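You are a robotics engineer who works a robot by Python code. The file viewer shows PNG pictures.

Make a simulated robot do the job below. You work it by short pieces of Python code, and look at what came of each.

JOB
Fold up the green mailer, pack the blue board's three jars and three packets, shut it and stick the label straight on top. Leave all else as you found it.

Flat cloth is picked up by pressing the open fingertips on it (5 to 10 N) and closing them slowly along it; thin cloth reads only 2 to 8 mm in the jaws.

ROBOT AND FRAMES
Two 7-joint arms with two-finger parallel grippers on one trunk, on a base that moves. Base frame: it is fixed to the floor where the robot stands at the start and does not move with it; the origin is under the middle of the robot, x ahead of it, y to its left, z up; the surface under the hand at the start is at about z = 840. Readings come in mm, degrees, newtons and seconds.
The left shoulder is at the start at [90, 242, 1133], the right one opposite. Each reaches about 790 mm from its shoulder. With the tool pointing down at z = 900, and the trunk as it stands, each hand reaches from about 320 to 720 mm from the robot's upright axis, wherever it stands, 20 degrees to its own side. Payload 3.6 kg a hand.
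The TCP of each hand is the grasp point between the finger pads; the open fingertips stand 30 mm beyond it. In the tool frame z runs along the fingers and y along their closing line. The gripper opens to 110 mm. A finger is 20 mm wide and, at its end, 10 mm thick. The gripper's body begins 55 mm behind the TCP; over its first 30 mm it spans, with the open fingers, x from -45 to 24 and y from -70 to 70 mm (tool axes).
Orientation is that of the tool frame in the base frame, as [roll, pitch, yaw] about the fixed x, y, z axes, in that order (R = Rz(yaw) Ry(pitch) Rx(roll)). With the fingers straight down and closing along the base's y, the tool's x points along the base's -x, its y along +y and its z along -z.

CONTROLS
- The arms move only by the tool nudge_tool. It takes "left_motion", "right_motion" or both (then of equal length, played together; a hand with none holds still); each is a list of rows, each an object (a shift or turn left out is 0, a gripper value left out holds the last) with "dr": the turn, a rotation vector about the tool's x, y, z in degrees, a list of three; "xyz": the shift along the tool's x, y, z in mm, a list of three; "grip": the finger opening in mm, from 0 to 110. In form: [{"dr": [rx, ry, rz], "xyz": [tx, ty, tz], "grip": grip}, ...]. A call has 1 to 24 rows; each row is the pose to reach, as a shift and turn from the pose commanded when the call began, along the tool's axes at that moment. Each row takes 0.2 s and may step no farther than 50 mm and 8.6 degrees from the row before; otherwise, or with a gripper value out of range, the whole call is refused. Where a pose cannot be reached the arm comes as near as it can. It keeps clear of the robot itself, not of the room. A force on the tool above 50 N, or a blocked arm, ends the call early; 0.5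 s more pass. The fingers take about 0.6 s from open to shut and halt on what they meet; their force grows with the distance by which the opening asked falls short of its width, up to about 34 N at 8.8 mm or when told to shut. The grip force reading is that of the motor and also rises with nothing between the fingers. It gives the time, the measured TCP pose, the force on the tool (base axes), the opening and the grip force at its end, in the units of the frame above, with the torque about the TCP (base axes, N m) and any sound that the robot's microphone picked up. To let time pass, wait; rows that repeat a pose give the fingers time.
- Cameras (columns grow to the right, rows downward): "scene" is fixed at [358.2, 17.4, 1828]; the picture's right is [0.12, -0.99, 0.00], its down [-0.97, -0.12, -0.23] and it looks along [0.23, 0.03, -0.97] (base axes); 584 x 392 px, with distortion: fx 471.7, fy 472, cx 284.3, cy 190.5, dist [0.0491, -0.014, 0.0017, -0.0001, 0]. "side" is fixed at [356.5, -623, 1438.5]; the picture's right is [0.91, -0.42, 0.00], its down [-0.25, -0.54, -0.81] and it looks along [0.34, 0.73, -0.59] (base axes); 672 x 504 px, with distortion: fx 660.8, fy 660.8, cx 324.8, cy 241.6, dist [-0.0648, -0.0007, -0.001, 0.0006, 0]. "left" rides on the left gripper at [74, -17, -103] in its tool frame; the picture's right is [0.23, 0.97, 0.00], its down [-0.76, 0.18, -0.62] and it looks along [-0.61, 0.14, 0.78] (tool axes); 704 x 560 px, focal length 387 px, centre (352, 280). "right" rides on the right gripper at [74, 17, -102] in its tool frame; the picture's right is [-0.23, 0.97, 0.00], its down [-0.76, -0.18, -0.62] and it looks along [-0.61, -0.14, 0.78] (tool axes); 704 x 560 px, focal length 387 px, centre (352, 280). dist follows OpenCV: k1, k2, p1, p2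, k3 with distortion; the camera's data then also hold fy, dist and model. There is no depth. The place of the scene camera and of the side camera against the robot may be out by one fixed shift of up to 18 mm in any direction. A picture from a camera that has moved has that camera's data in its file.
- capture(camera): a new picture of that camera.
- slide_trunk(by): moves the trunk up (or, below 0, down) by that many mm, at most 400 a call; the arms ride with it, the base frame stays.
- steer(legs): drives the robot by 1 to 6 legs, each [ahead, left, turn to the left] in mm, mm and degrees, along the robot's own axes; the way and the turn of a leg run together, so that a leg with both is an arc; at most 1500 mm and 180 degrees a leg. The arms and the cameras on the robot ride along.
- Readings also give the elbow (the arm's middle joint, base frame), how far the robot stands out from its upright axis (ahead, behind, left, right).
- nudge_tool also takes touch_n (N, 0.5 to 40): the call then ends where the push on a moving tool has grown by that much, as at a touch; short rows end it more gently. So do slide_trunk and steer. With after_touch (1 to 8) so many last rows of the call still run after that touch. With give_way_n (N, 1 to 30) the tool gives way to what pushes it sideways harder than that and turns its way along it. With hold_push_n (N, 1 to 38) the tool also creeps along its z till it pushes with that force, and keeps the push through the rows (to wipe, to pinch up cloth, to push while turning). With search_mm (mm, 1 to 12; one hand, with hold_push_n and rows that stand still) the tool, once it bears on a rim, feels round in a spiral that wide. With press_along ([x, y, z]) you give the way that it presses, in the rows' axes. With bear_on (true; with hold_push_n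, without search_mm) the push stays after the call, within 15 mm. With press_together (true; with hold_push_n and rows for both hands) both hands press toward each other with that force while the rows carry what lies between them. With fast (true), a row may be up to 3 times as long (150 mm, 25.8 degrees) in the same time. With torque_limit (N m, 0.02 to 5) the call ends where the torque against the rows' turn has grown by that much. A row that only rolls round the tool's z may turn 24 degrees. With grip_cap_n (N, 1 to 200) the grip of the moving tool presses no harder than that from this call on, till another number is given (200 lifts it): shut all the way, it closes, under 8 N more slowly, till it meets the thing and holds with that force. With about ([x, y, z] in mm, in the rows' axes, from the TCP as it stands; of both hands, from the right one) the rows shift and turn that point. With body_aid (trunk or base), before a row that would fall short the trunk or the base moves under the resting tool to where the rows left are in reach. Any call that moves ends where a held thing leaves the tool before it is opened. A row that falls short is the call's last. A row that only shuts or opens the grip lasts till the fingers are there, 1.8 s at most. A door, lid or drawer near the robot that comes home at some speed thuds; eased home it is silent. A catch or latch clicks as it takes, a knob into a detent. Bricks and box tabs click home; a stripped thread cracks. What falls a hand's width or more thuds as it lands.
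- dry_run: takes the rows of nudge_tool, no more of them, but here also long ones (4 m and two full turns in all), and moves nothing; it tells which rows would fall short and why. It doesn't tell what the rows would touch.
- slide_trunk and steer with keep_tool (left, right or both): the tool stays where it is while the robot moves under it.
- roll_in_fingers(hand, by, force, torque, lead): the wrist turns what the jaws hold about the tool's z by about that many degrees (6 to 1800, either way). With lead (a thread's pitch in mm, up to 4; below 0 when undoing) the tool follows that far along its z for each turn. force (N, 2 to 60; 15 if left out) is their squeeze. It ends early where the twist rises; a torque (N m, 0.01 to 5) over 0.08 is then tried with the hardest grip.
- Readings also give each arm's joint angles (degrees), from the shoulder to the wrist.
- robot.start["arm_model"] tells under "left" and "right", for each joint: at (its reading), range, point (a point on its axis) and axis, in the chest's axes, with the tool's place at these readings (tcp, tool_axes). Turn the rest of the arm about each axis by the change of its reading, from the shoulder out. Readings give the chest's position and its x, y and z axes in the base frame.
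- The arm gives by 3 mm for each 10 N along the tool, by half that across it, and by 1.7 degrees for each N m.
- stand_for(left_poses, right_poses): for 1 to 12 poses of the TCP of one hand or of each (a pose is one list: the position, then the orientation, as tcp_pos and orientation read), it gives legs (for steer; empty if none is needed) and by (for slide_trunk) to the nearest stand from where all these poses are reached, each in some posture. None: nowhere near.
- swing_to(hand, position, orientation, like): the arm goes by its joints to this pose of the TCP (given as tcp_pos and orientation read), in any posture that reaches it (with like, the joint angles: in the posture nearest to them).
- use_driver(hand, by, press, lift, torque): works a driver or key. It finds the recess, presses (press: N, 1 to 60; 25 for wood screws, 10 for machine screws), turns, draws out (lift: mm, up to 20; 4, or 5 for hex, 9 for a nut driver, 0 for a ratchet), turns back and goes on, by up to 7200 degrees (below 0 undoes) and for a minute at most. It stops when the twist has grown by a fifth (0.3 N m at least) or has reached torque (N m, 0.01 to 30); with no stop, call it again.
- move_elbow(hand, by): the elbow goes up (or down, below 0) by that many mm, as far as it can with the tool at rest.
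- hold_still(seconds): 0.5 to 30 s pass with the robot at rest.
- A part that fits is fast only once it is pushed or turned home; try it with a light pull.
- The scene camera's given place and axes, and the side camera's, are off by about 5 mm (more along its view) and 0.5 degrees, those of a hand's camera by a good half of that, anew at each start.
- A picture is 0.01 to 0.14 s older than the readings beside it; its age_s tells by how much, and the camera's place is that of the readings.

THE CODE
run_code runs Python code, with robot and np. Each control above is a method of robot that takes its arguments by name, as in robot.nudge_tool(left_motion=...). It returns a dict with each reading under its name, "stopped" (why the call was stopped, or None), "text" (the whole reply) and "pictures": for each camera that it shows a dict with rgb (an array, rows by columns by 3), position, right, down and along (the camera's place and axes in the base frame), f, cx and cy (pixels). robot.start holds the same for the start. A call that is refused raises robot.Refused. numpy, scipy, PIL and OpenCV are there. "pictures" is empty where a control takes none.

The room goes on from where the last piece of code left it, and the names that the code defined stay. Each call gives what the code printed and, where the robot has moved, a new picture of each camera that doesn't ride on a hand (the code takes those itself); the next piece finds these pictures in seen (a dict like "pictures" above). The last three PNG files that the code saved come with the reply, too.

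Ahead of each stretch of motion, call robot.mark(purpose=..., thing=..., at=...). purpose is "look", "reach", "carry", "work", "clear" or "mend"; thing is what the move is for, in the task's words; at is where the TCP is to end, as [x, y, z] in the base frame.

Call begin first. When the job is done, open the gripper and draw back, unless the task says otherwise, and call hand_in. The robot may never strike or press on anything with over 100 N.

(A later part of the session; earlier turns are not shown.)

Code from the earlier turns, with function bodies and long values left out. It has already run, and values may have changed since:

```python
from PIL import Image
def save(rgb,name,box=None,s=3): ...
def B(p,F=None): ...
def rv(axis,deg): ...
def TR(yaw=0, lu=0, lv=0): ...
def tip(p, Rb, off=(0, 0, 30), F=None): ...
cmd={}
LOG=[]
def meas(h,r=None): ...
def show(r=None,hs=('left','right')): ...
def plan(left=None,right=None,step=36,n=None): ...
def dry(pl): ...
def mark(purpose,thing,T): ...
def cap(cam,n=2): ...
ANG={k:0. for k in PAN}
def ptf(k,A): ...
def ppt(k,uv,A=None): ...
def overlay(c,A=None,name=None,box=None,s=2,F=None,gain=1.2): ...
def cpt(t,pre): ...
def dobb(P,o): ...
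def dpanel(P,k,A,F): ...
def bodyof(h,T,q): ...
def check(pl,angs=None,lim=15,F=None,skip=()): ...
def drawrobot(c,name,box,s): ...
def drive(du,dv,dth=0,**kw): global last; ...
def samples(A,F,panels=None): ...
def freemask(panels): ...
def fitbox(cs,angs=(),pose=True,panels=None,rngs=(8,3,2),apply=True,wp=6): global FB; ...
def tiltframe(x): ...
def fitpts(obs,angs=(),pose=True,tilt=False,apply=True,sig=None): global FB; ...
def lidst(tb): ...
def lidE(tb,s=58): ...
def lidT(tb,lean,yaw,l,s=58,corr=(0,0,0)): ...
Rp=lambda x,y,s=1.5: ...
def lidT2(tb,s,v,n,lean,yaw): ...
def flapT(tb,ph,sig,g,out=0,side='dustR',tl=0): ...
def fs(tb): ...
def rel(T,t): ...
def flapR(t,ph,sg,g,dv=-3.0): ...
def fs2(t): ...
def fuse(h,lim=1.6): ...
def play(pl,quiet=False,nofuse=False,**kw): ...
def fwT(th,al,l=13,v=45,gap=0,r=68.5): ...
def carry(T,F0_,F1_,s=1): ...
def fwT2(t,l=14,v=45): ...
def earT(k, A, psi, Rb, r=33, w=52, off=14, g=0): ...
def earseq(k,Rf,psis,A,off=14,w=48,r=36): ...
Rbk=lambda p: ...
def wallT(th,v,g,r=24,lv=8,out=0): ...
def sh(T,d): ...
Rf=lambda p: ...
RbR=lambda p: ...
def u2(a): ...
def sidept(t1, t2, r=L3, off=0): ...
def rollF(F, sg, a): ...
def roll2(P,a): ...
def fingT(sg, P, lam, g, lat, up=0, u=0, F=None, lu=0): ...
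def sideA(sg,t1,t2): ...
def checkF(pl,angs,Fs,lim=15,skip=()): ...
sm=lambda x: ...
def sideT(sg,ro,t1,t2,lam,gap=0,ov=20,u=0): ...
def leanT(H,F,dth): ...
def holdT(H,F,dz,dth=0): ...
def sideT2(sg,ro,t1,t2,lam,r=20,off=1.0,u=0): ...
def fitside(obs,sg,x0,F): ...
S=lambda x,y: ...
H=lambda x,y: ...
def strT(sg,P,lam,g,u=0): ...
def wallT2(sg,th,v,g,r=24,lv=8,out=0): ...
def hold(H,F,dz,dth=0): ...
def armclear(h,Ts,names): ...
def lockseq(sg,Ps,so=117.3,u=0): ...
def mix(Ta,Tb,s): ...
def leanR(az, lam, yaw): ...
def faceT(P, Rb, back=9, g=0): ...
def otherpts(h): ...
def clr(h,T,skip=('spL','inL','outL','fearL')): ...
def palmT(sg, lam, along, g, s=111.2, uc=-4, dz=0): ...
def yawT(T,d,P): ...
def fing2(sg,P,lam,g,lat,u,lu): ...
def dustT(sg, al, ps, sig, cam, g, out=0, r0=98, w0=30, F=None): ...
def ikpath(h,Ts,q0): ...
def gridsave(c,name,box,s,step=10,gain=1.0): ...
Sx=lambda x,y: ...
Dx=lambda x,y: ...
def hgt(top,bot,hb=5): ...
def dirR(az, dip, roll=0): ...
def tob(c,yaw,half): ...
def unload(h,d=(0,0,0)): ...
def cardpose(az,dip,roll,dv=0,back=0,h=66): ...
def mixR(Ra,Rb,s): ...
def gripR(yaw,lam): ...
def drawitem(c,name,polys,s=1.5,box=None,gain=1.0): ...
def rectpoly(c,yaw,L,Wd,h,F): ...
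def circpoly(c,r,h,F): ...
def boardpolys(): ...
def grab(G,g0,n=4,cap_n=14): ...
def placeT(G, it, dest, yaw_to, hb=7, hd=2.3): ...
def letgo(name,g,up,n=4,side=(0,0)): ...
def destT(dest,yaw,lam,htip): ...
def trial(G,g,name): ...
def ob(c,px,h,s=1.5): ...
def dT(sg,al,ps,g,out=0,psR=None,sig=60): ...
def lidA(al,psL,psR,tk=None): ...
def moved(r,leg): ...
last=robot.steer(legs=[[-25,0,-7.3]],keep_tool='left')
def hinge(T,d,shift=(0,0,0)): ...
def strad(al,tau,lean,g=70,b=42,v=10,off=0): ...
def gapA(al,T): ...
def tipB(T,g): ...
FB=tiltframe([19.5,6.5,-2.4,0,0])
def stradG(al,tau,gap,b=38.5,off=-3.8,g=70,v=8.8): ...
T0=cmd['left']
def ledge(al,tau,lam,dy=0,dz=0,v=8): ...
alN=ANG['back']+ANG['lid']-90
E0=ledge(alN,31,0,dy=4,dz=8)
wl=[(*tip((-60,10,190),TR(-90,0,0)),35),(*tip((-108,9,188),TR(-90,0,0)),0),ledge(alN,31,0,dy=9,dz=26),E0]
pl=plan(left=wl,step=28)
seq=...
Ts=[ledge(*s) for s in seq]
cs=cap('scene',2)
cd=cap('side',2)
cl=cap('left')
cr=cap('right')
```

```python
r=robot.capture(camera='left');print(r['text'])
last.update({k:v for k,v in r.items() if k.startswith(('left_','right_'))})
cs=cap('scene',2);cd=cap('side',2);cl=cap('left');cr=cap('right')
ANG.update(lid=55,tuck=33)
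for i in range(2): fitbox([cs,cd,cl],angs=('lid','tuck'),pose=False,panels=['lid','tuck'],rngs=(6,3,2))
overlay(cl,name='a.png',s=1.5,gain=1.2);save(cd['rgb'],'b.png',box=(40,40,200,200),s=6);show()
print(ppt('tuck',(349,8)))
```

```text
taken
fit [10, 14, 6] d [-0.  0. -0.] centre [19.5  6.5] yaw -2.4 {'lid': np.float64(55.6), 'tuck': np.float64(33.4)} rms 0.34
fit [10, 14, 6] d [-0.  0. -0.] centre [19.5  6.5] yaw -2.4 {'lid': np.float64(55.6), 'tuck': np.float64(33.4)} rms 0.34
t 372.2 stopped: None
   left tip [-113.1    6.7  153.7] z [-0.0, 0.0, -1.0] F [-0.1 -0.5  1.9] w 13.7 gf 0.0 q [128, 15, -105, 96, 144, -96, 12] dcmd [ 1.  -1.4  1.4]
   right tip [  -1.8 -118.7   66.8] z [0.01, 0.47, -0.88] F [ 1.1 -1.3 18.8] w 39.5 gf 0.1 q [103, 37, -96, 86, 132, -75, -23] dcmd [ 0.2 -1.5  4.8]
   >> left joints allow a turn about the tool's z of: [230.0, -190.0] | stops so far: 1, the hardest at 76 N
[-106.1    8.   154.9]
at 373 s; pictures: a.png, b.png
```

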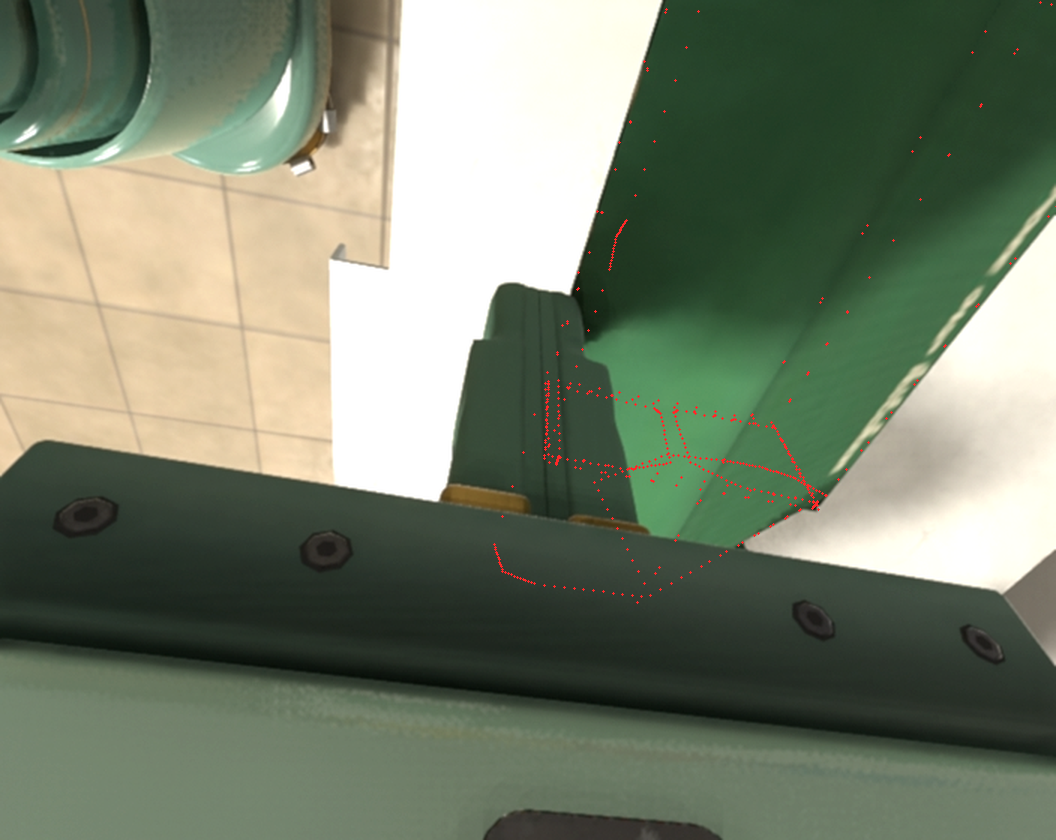

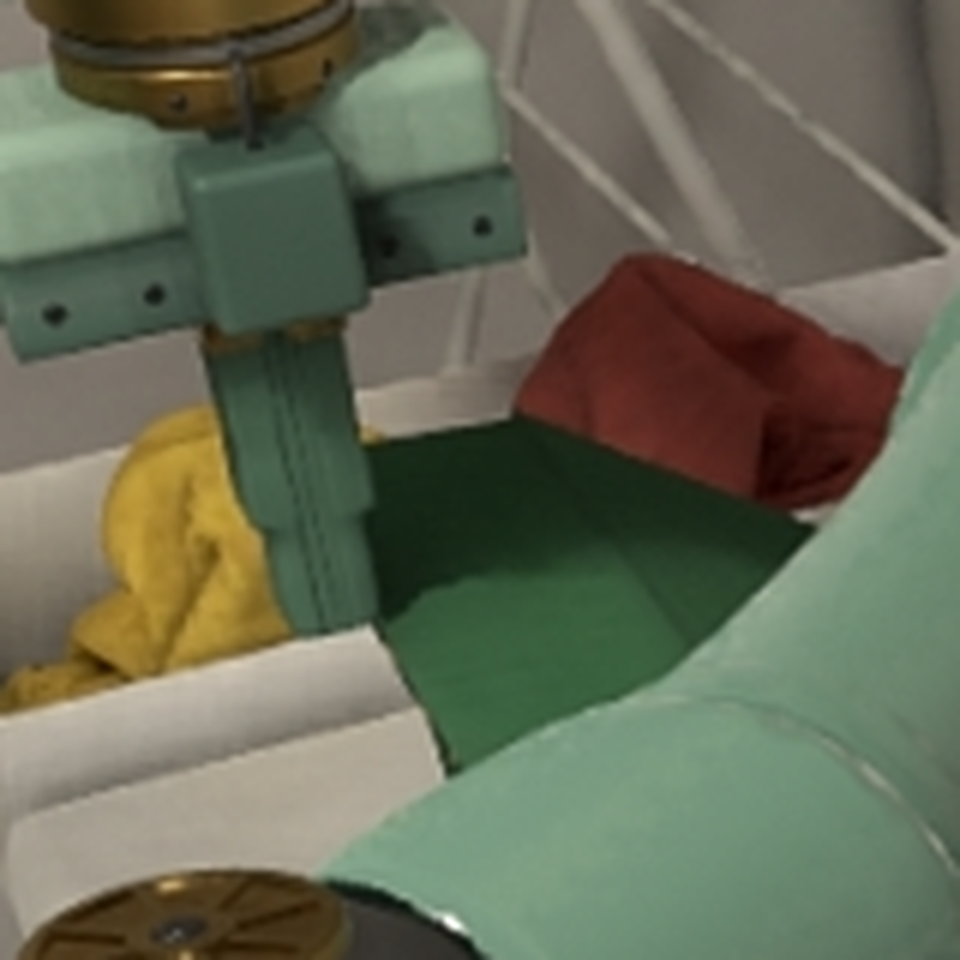

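```python
T0=cmd['left'];play({'left':[(*sh(T0,(-4,0,1.5)),0),(*sh(T0,(-7,0,1)),0)]})
cs=cap('scene',2);cd=cap('side',2);cl=cap('left');cr=cap('right')
ANG.update(lid=53,tuck=31)
for i in range(2): fitbox([cs,cd,cl],angs=('lid','tuck'),pose=False,panels=['lid','tuck'],rngs=(6,3,2))
overlay(cl,name='a.png',s=1.5,gain=1.2);save(cd['rgb'],'b.png',box=(40,40,200,200),s=6)
print(ppt('tuck',(349,8)))
```

```text
t 373.4 stopped: None
   left tip [-122.1    6.2  153.1] z [0.0, 0.0, -1.0] F [ 0.3 -0.2  0. ] w 0.0 gf 0.0 q [128, 15, -105, 98, 144, -96, 14] dcmd [-1.  -1.8 -0.2]
   right tip [  -1.8 -118.6   66.8] z [0.01, 0.47, -0.88] F [-0.1 -1.5 21.1] w 39.5 gf 0.1 q [103, 37, -96, 86, 132, -75, -23] dcmd [ 0.2 -1.4  4.8]
   >> left joints allow a turn about the tool's z of: [230.0, -190.0] | stops so far: 1, the hardest at 76 N
fit [10, 16, 0] d [-0.  0. -0.] centre [19.5  6.5] yaw -2.4 {'lid': np.float64(55.9), 'tuck': np.float64(27.6)} rms 0.51
fit [10, 16, 0] d [-0.  0. -0.] centre [19.5  6.5] yaw -2.4 {'lid': np.float64(55.9), 'tuck': np.float64(27.6)} rms 0.52
[-106.1    8.   160.1]
at 373 s; pictures: scene, side, a.png, b.png
```

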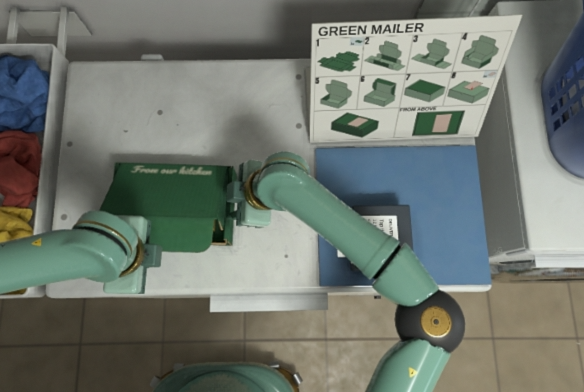

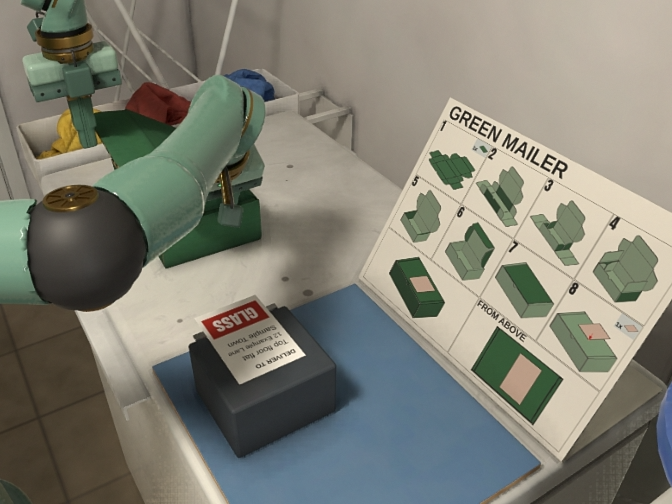

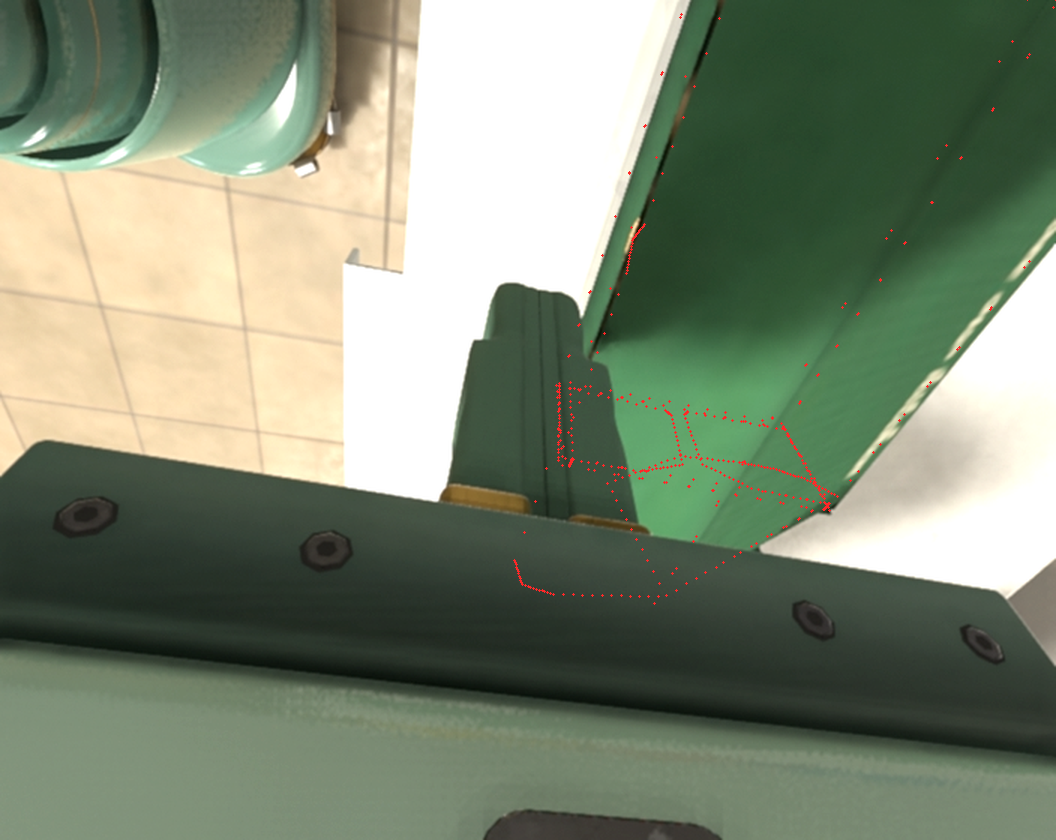

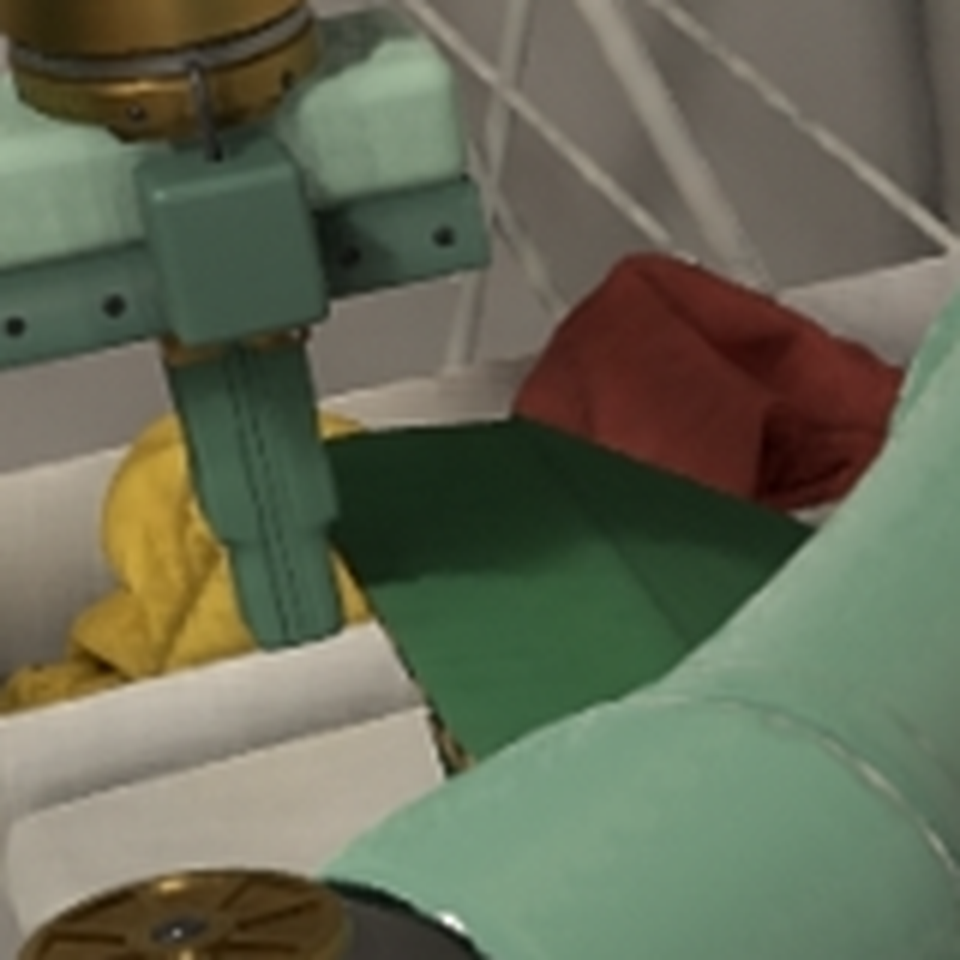

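```python
seq=[(55.2,28,0,2.5,10),(55,28.5,0,-.3,3),(54.3,35,0,-1,0),(53.3,44,3,-1,-.5),(52.3,53,7,-1,-.8),(51.5,62,11,-1,-1),(51,71,15,-1,-1),(50.5,80,20,-1,-1),(50.3,88,24,-1,-1),(50.2,93,26.5,-1,-1),(50.2,95,27.5,-1,-1)]
Ts=[ledge(*s) for s in seq];print([B(T[0]+T[1][:,2]*30).round(1).tolist() for T in Ts])
mark('work','mailer tuck flap',Ts[-1]);play({'left':Ts},nofuse=True);ANG.update(lid=50.9,tuck=95)
cs=cap('scene',2);cd=cap('side',2);cl=cap('left');cr=cap('right')
overlay(cl,name='a.png',s=1.5,gain=1.2);overlay(cr,name='b.png',s=1.5,gain=1.2);overlay(cd,name='c.png',box=(40,40,280,290),s=4)
```

```text
[[-119.0, 8.0, 144.8], [-116.0, 8.0, 137.9], [-114.8, 8.0, 130.2], [-111.6, 8.0, 123.1], [-106.7, 8.0, 116.3], [-100.8, 8.0, 109.4], [-94.2, 8.0, 102.5], [-85.9, 8.0, 96.3], [-78.2, 8.0, 91.1], [-73.0, 8.0, 88.2], [-70.9, 8.0, 87.1]]
t 375.9 stopped: None
   left tip [-71.9   6.5  86.4] z [0.46, -0.0, -0.89] F [-4.1  2.7  2.2] w 0.0 gf 0.0 q [123, 16, -112, 113, 98, -82, 32] dcmd [-1.  -1.4 -0.7]
   right tip [  -1.9 -118.5   66.8] z [0.01, 0.47, -0.88] F [ 1.6 -1.1 18.5] w 39.5 gf 0.0 q [103, 37, -96, 86, 131, -75, -23] dcmd [ 0.1 -1.3  4.8]
   >> left joints allow a turn about the tool's z of: [200.0, -140.0] | stops so far: 1, the hardest at 76 N
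at 376 s; pictures: scene, side, a.png, b.png, c.png
```

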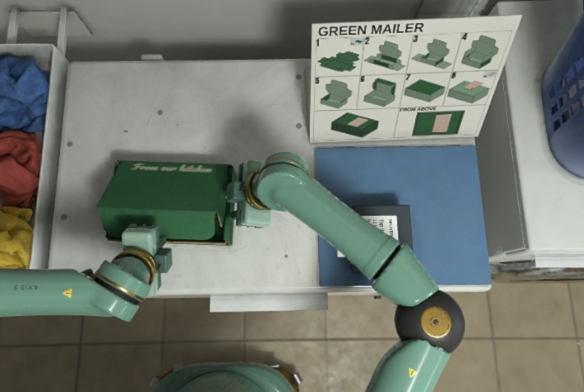

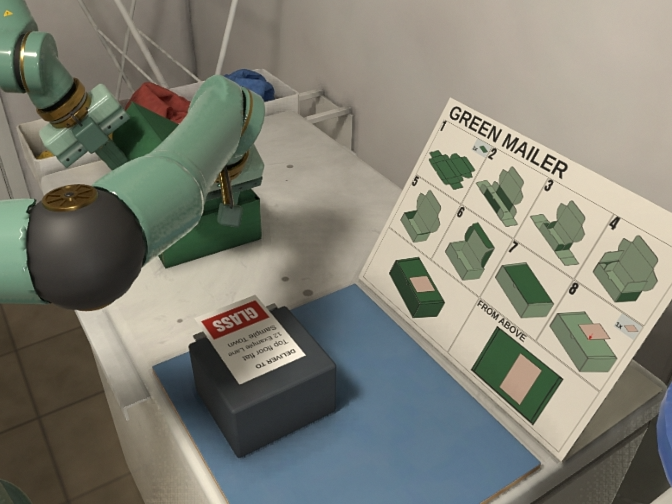

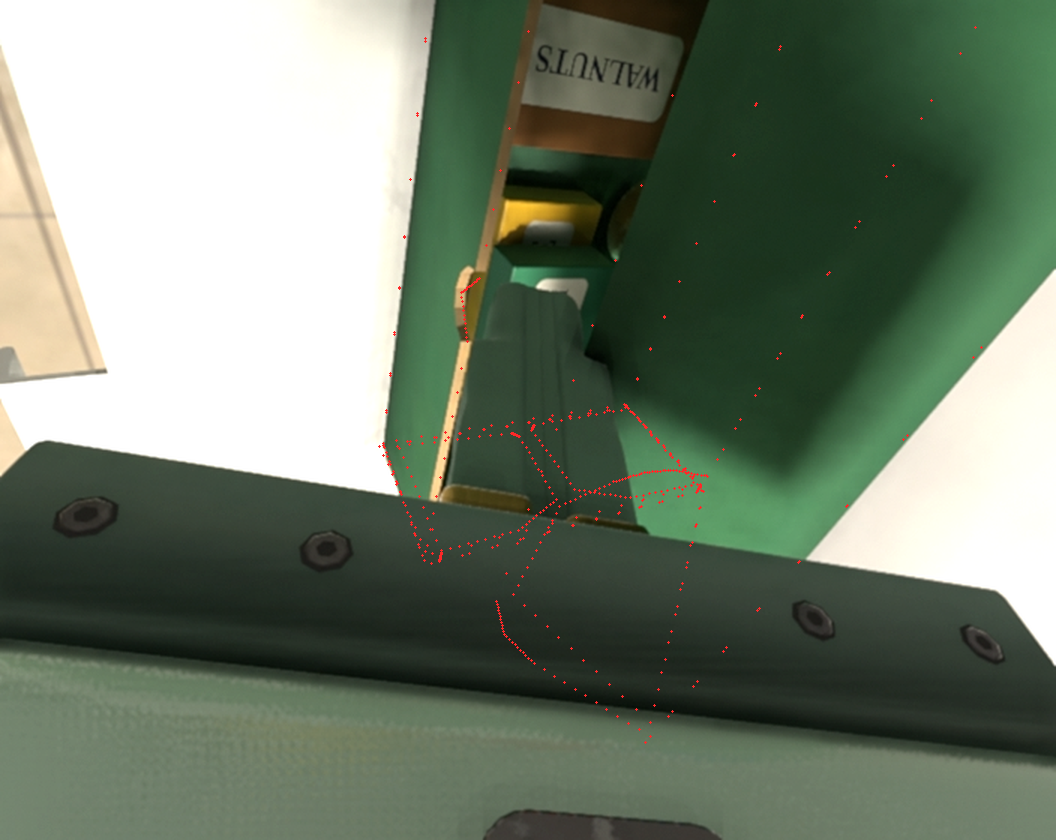

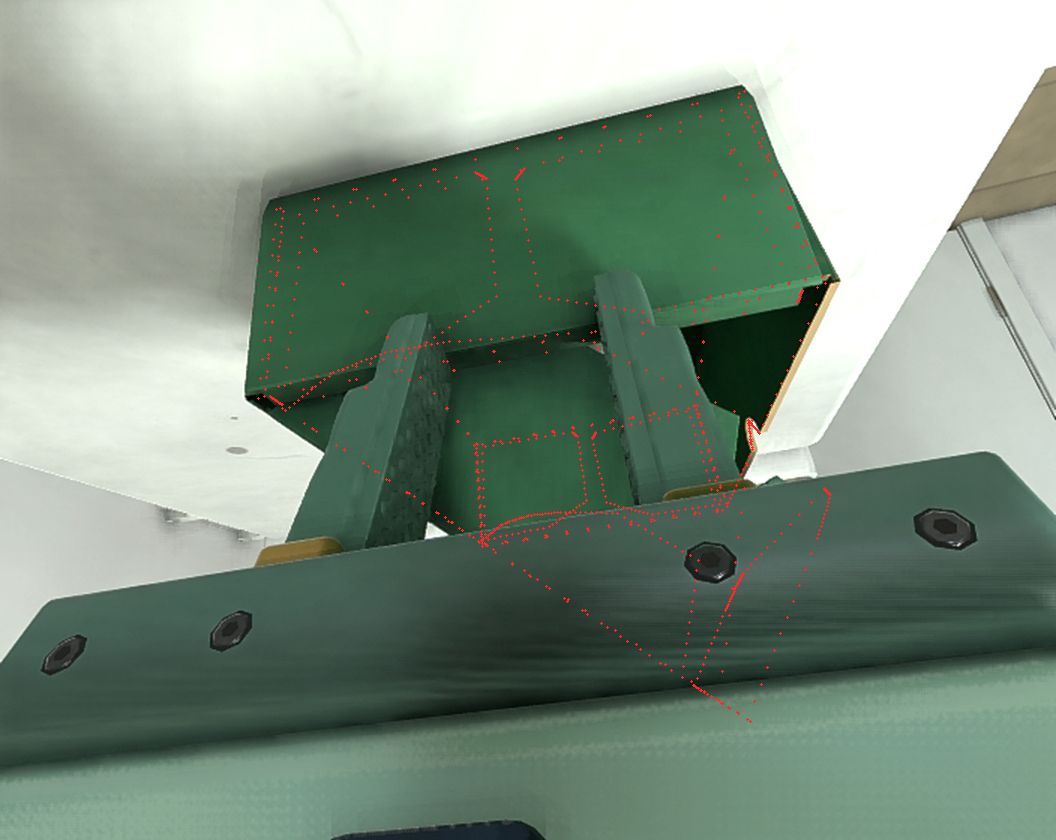

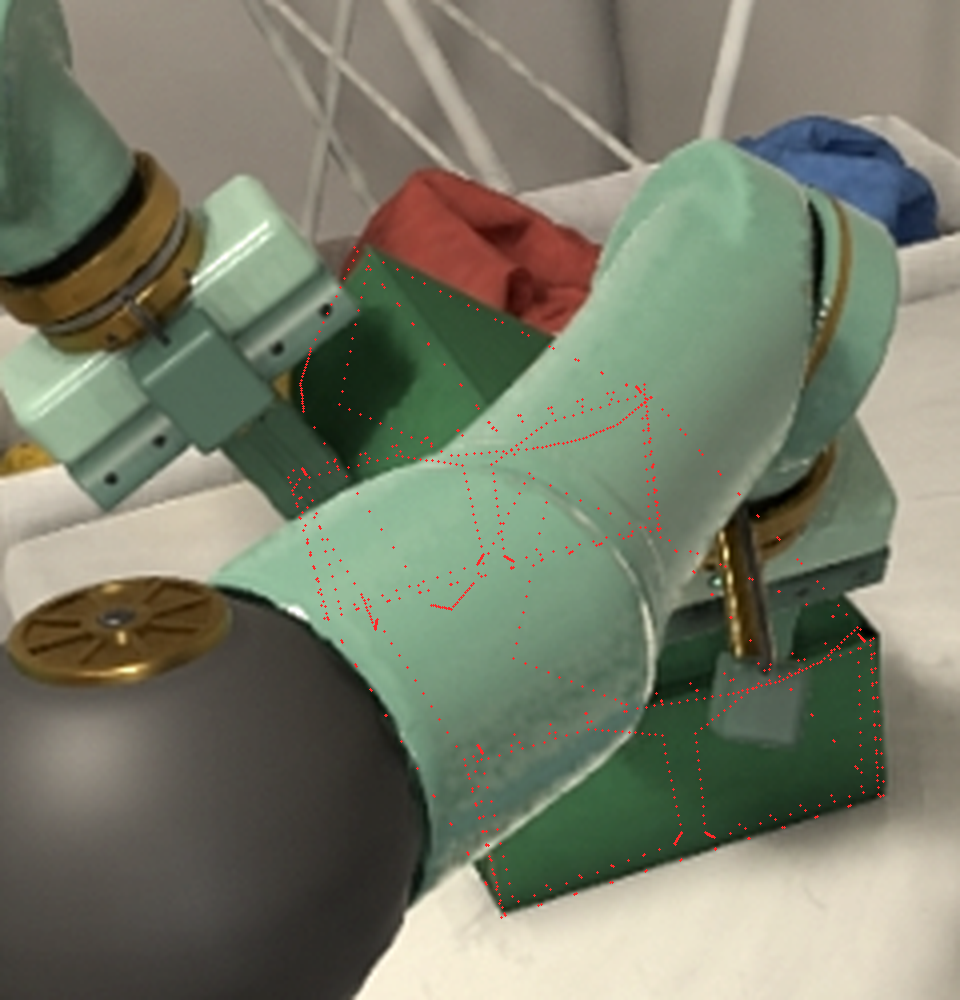

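```python
for i in range(2): fitbox([cs,cd,cl,cr],angs=('back','lid','tuck'),pose=False,panels=['lid','tuck','back'],rngs=(6,3,2))
S1=(*tip((-52,9,176),TR(-90,4,0)),70)
wl=[ledge(50.5,82,21,1,0),ledge(51,66,14,5,4),(*tip((-118,8,135),TR(-90,-8,0)),0),(*tip((-108,8,168),TR(-90,-3,0)),30),(*tip((-85,9,180),TR(-90,1,0)),70),S1]
pl=plan(left=wl,step=26);check(pl,[{'tuck':50}]*len(pl['left']),lim=14,skip=('outR','spR','inR','fearR','bearR','dustR'))
print([B(T[0]+T[1][:,2]*30).round(0).tolist()+[round(T[2])] for T in pl['left']])
mark('reach','mailer tuck flap',S1);play(pl)
cs=cap('scene',2);cd=cap('side',2);cl=cap('left');cr=cap('right')
ANG.update(back=89,lid=52,tuck=52)
for i in range(2): fitbox([cs,cd,cl],angs=('back','lid','tuck'),pose=False,panels=['lid','tuck','back'],rngs=(8,3,2))
overlay(cl,name='a.png',s=1.5,gain=1.2);overlay(cd,name='b.png',box=(40,40,280,290),s=4);overlay(cs,name='c.png',box=(70,150,260,280),s=5.5,gain=1.3)
```

```text
fit [19, 3, 2, 1] d [-0. -0. -0.] centre [19.5  6.5] yaw -2.4 {'back': np.float64(85.1), 'lid': np.float64(56.8), 'tuck': np.float64(76.2)} rms 0.69
fit [18, 2, 0, 1] d [-0.  0. -0.] centre [19.5  6.5] yaw -2.4 {'back': np.float64(85.1), 'lid': np.float64(57.9), 'tuck': np.float64(78.4)} rms 0.57
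CHECK n=10: left/f+/tuck -0@1; left/f-/tuck 3@1 {'left': [125, 9, -104, 73, 153, -109, 3]}
[[-73.0, 8.0, 88.0, 0], [-78.0, 8.0, 92.0, 0], [-88.0, 8.0, 100.0, 0], [-101.0, 8.0, 112.0, 0], [-117.0, 8.0, 131.0, 0], [-114.0, 8.0, 156.0, 18], [-100.0, 8.0, 175.0, 46], [-77.0, 9.0, 180.0, 70], [-60.0, 9.0, 178.0, 70], [-52.0, 9.0, 176.0, 70]]
t 378.4 stopped: None
   left tip [-53.1  11.4 177.9] z [-0.06, 0.0, -1.0] F [-3.3  2.4  3.9] w 69.4 gf 0.0 q [125, 9, -105, 74, 153, -108, 2] dcmd [-1.3  2.4  1.9]
   right tip [  -1.9 -118.5   66.8] z [0.01, 0.47, -0.88] F [ 1.3 -1.9 18.8] w 39.5 gf 0.0 q [103, 37, -96, 86, 131, -74, -23] dcmd [ 0.1 -1.3  4.7]
   >> left joints allow a turn about the tool's z of: [220.0, -180.0] | stops so far: 1, the hardest at 76 N
fit [4, 3, 0] d [ 0. -0. -0.] centre [19.5  6.5] yaw -2.4 {'back': np.float64(83.6), 'lid': np.float64(62.2), 'tuck': np.float64(65.1)} rms 0.53
fit [15, 4, 0] d [ 0. -0. -0.] centre [19.5  6.5] yaw -2.4 {'back': np.float64(83.6), 'lid': np.float64(70.5), 'tuck': np.float64(88.6)} rms 0.42
at 378 s; pictures: scene, side, a.png, b.png, c.png
```

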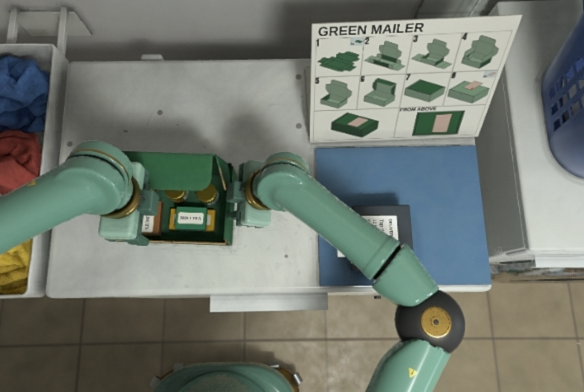

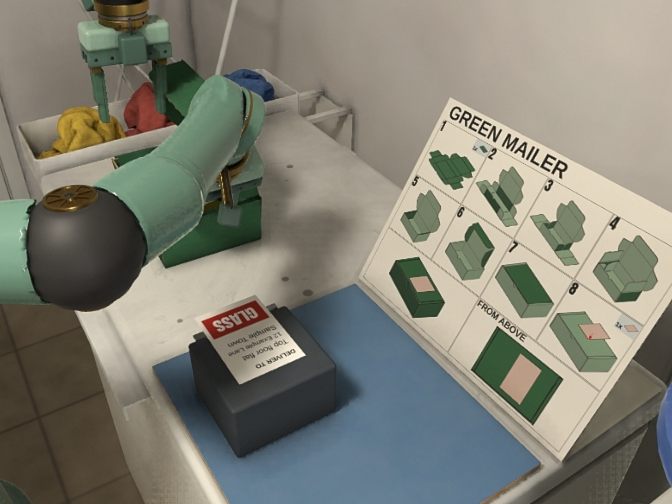

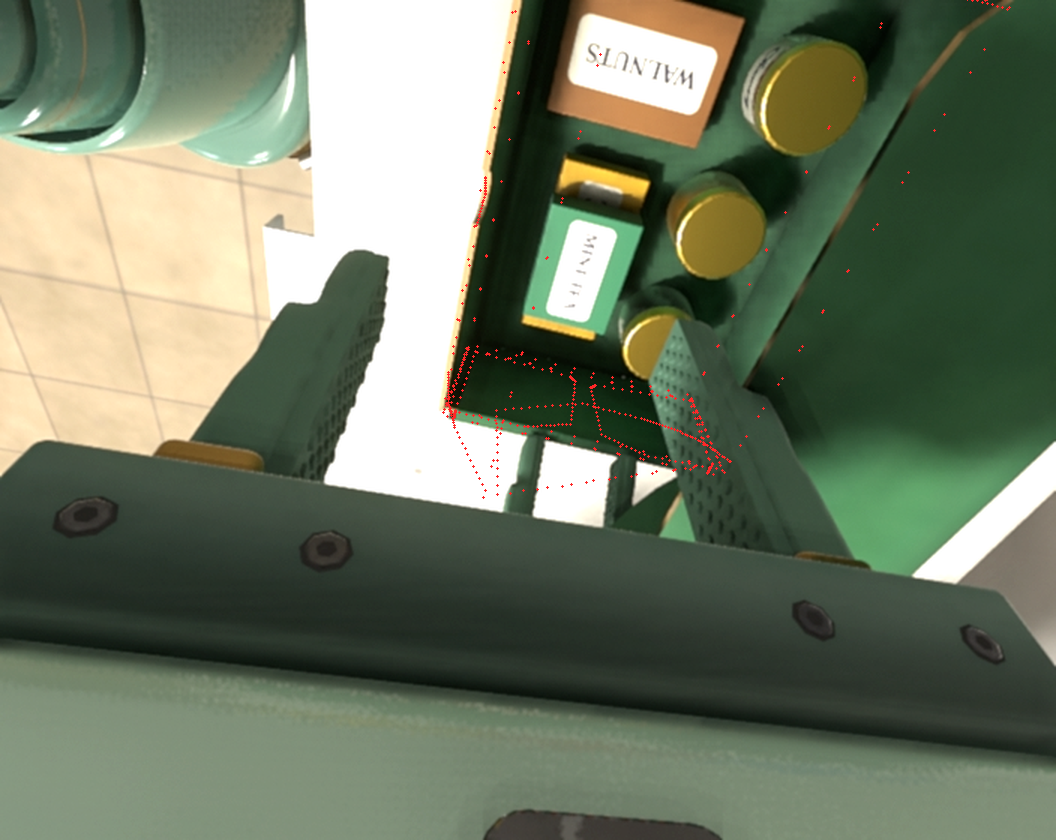

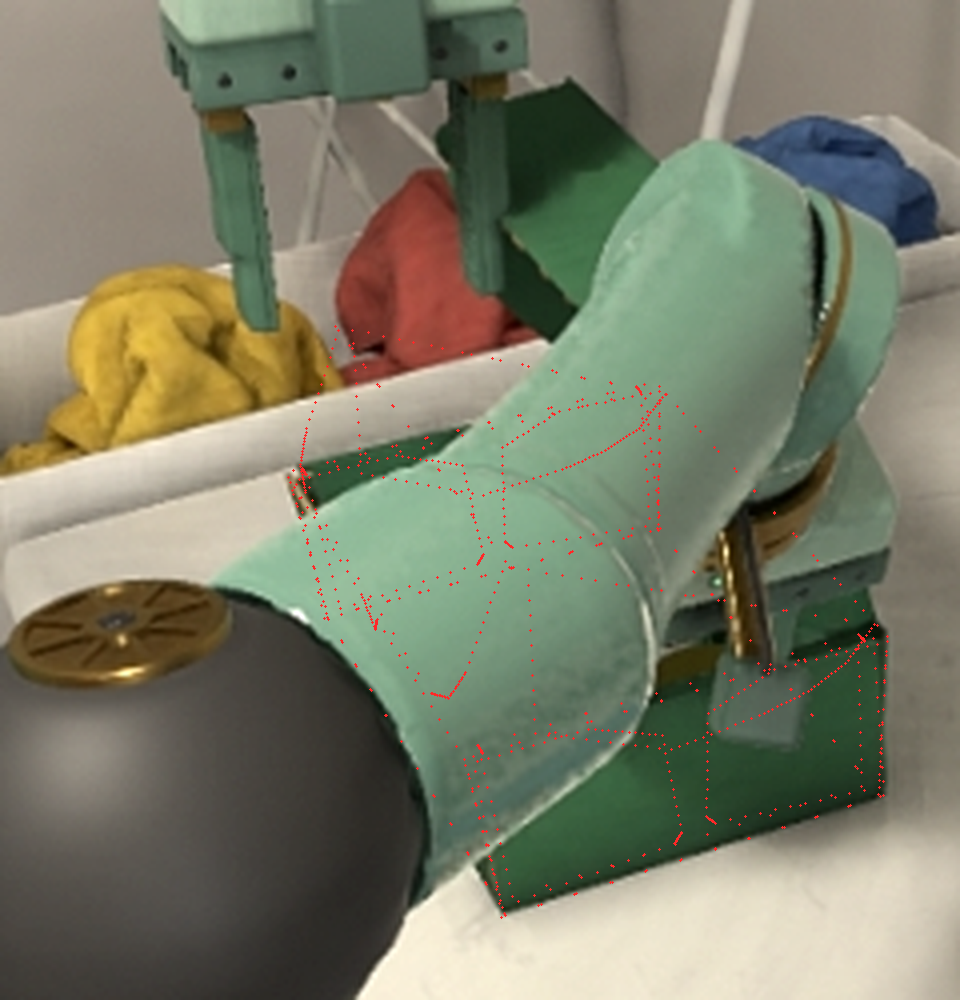

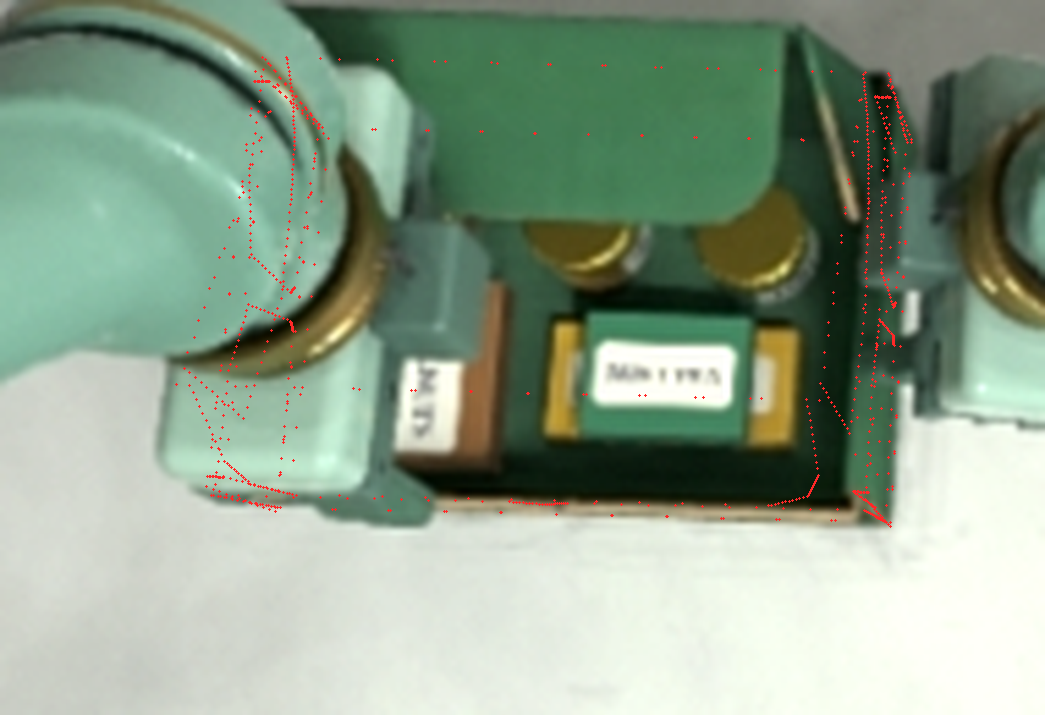

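```python
ANG.update(back=84,lid=18,tuck=85,dustL=85,dustR=85)
fitpts([(cs,'lid',(287.5,-104.5),(70+800/5.5,150+28/5.5)),(cs,'dustR',(259.2,-163.6),(70+853/5.5,150+215/5.5)),(cs,'tuck',(349,-81),(70+725/5.5,150+222/5.5)),(cd,'lid',(287.5,104.5),(40+570/4,40+78/4)),(cd,'tuck',(343,95),(40+438/4,40+137/4))],angs=('lid','tuck','dustR'),pose=False)
overlay(cs,name='a.png',box=(70,130,260,260),s=5.5,gain=1.3);overlay(cr,name='b.png',s=1.5,gain=1.3);overlay(cl,name='c.png',s=1.5,gain=1.3)
```

```text
pose [19.5  6.5 -2.4  0.   0. ] {'lid': 16.5, 'tuck': 88.9, 'dustR': 76.7} res [ 0.8 -1.2  0.1  0.4 -1.  -0.4 -1.3  0.4  0.2  0.2]
at 378 s; pictures: a.png, b.png, c.png
```

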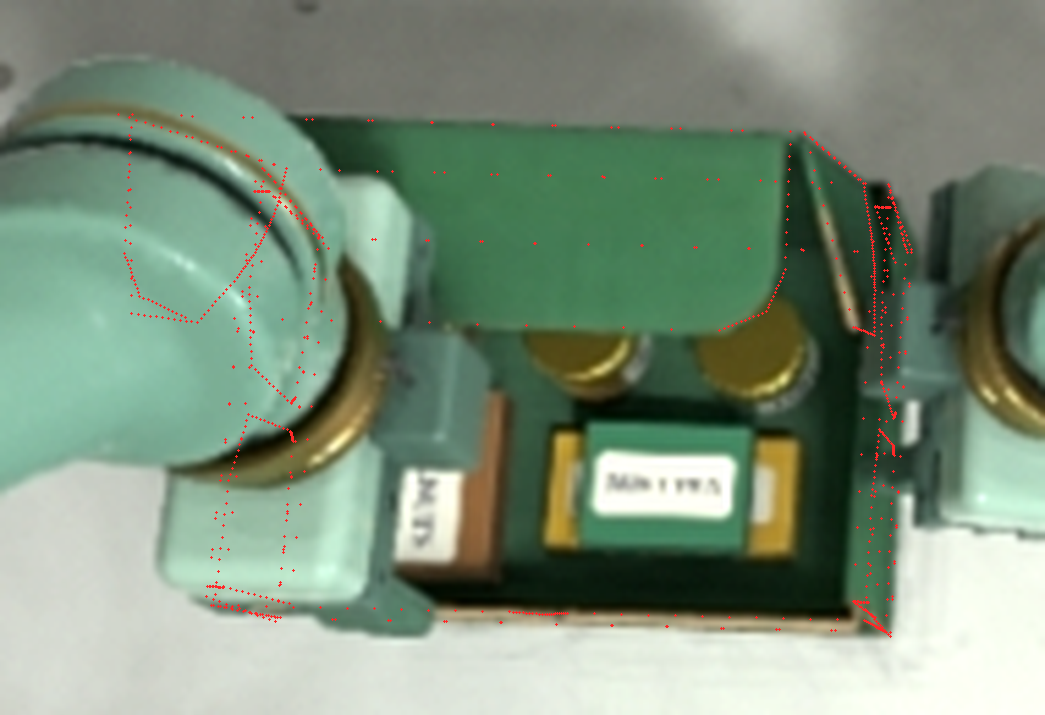

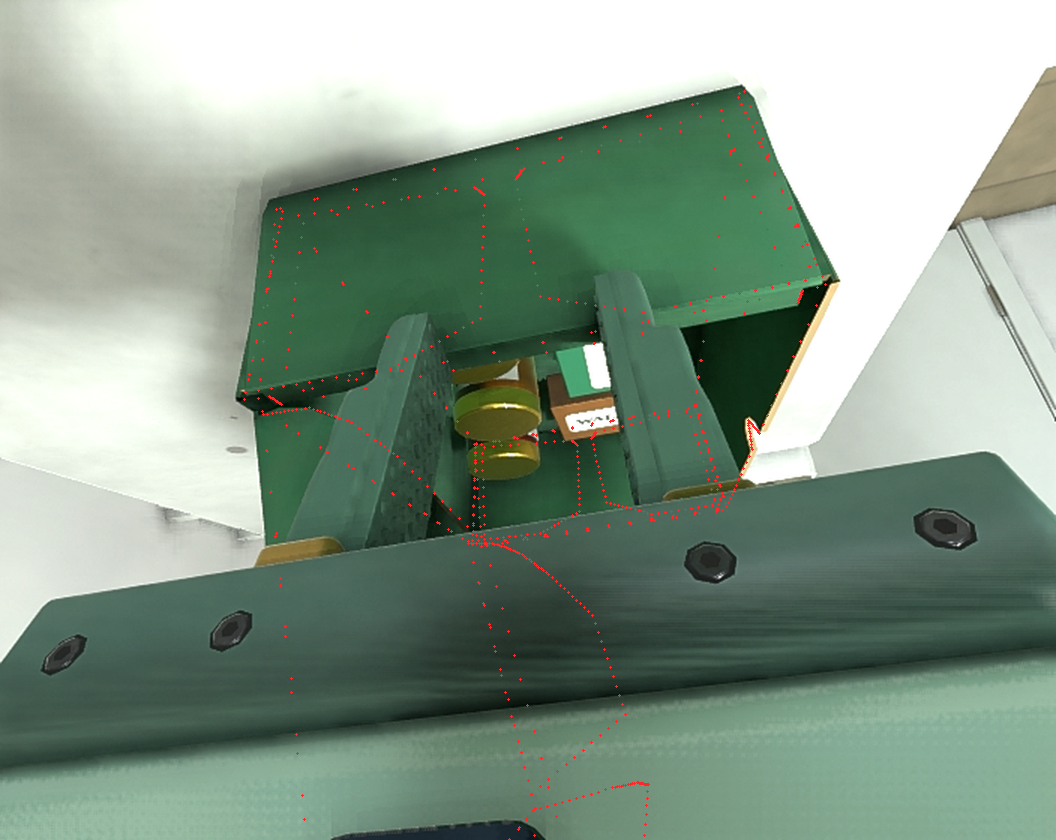

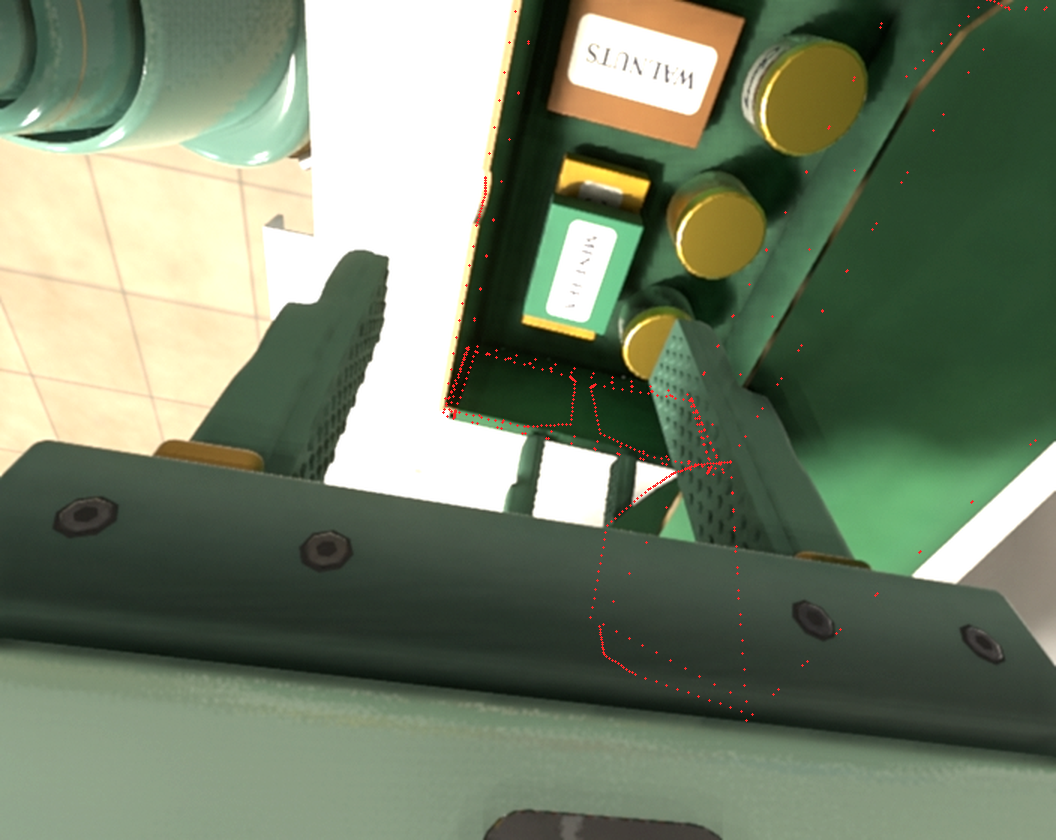

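```python
crz=cap('right',4);cdz=cap('side',4)
save(np.clip(crz['rgb']*1.8,0,255).astype(np.uint8),'a.png',box=(140,220,340,380),s=6)
ANG['dustL']=78
a=overlay(cdz,box=(130,40,220,140),s=7,gain=1.5);b=np.array(Image.fromarray(np.clip(cdz['rgb']*1.6,0,255).astype(np.uint8)).crop((130,40,220,140)).resize((630,700),Image.LANCZOS));Image.fromarray(np.hstack([a,b])).save('b.png')
def ledgeK(T,g):
    Rb=FB[1].T@T[1];y=Rb[:,1]*np.sign(Rb[0,1]);return B(T[0]+T[1][:,2]*4)+y*(g/2+10.5)
print(ledgeK(meas('left'),69.4),ledgeK(cmd['left'],70),ppt('tuck',(349,8)),ppt('lid',(142,0)))
```

```text
[ -6.4  11.3 200.9] [ -4.8   9.  198.8] [ -6.6   8.  201.9] [80.7  0.  68.9]
at 378 s; pictures: a.png, b.png
```

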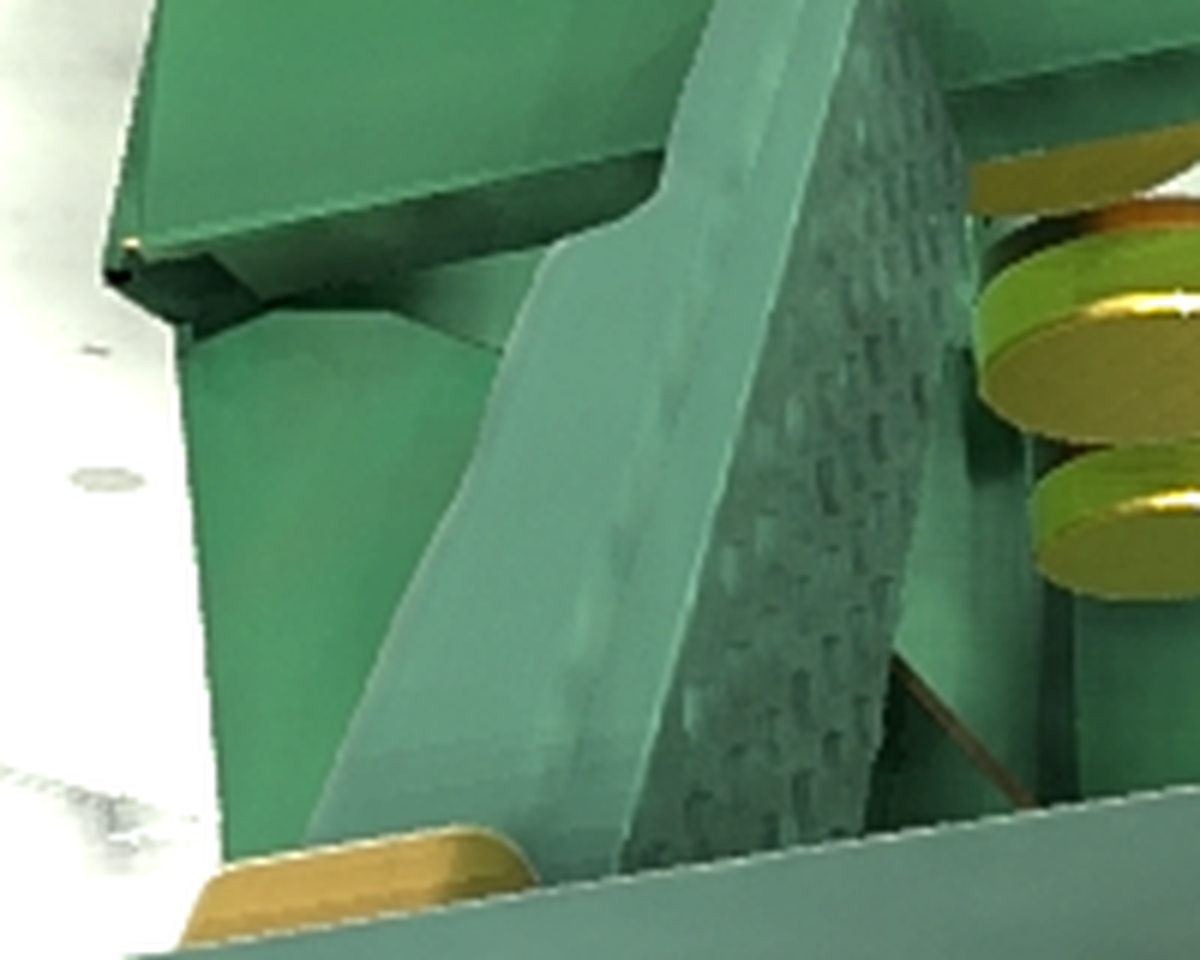

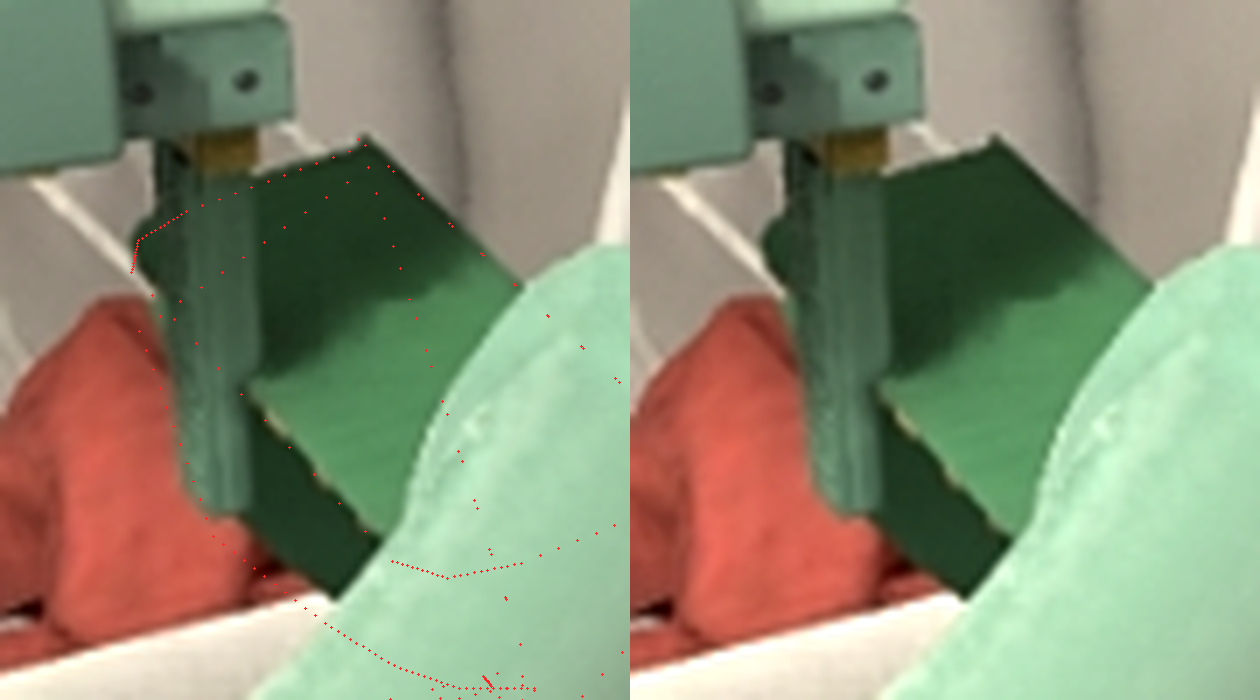

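```python
Hb=ppt('lid',(142,0))
def rotb(P,d):
    return Hb+rv([0,-1,0],d)@(P-Hb)
K0=ledgeK(cmd['left'],70);T0=cmd['left']
Ts=[(*sh(T0,rotb(K0+np.array([0.5,0,-2.5])*min(1,d/3),d)-K0),70) for d in(1.5,4,7,10,13,15)]
mark('mend','mailer lid',Ts[-1]);play({'left':Ts},nofuse=True);ANG.update(lid=31.5,tuck=91,dustL=86,dustR=86)
cs=cap('scene',2);cd=cap('side',2);cl=cap('left');cr=cap('right')
overlay(cs,name='a.png',box=(70,130,260,260),s=5.5,gain=1.3);overlay(cr,name='b.png',s=1.5,gain=1.3);overlay(cl,name='c.png',s=1.5,gain=1.3)
```

```text
t 380.0 stopped: None
   left tip [-80.7  10.8 148.7] z [-0.07, 0.0, -1.0] F [ 0.  -0.6 -0.4] w 70.1 gf 0.1 q [124, 12, -106, 84, 148, -101, 5] dcmd [0.9 1.8 1.5]
   right tip [  -1.9 -118.7   66.8] z [0.01, 0.47, -0.88] F [ 0.3 -2.6 19.6] w 39.5 gf 0.1 q [102, 37, -96, 86, 131, -74, -23] dcmd [ 0.1 -1.5  4.7]
   >> left joints allow a turn about the tool's z of: [220.0, -180.0] | stops so far: 1, the hardest at 76 N
at 380 s; pictures: scene, side, a.png, b.png, c.png
```

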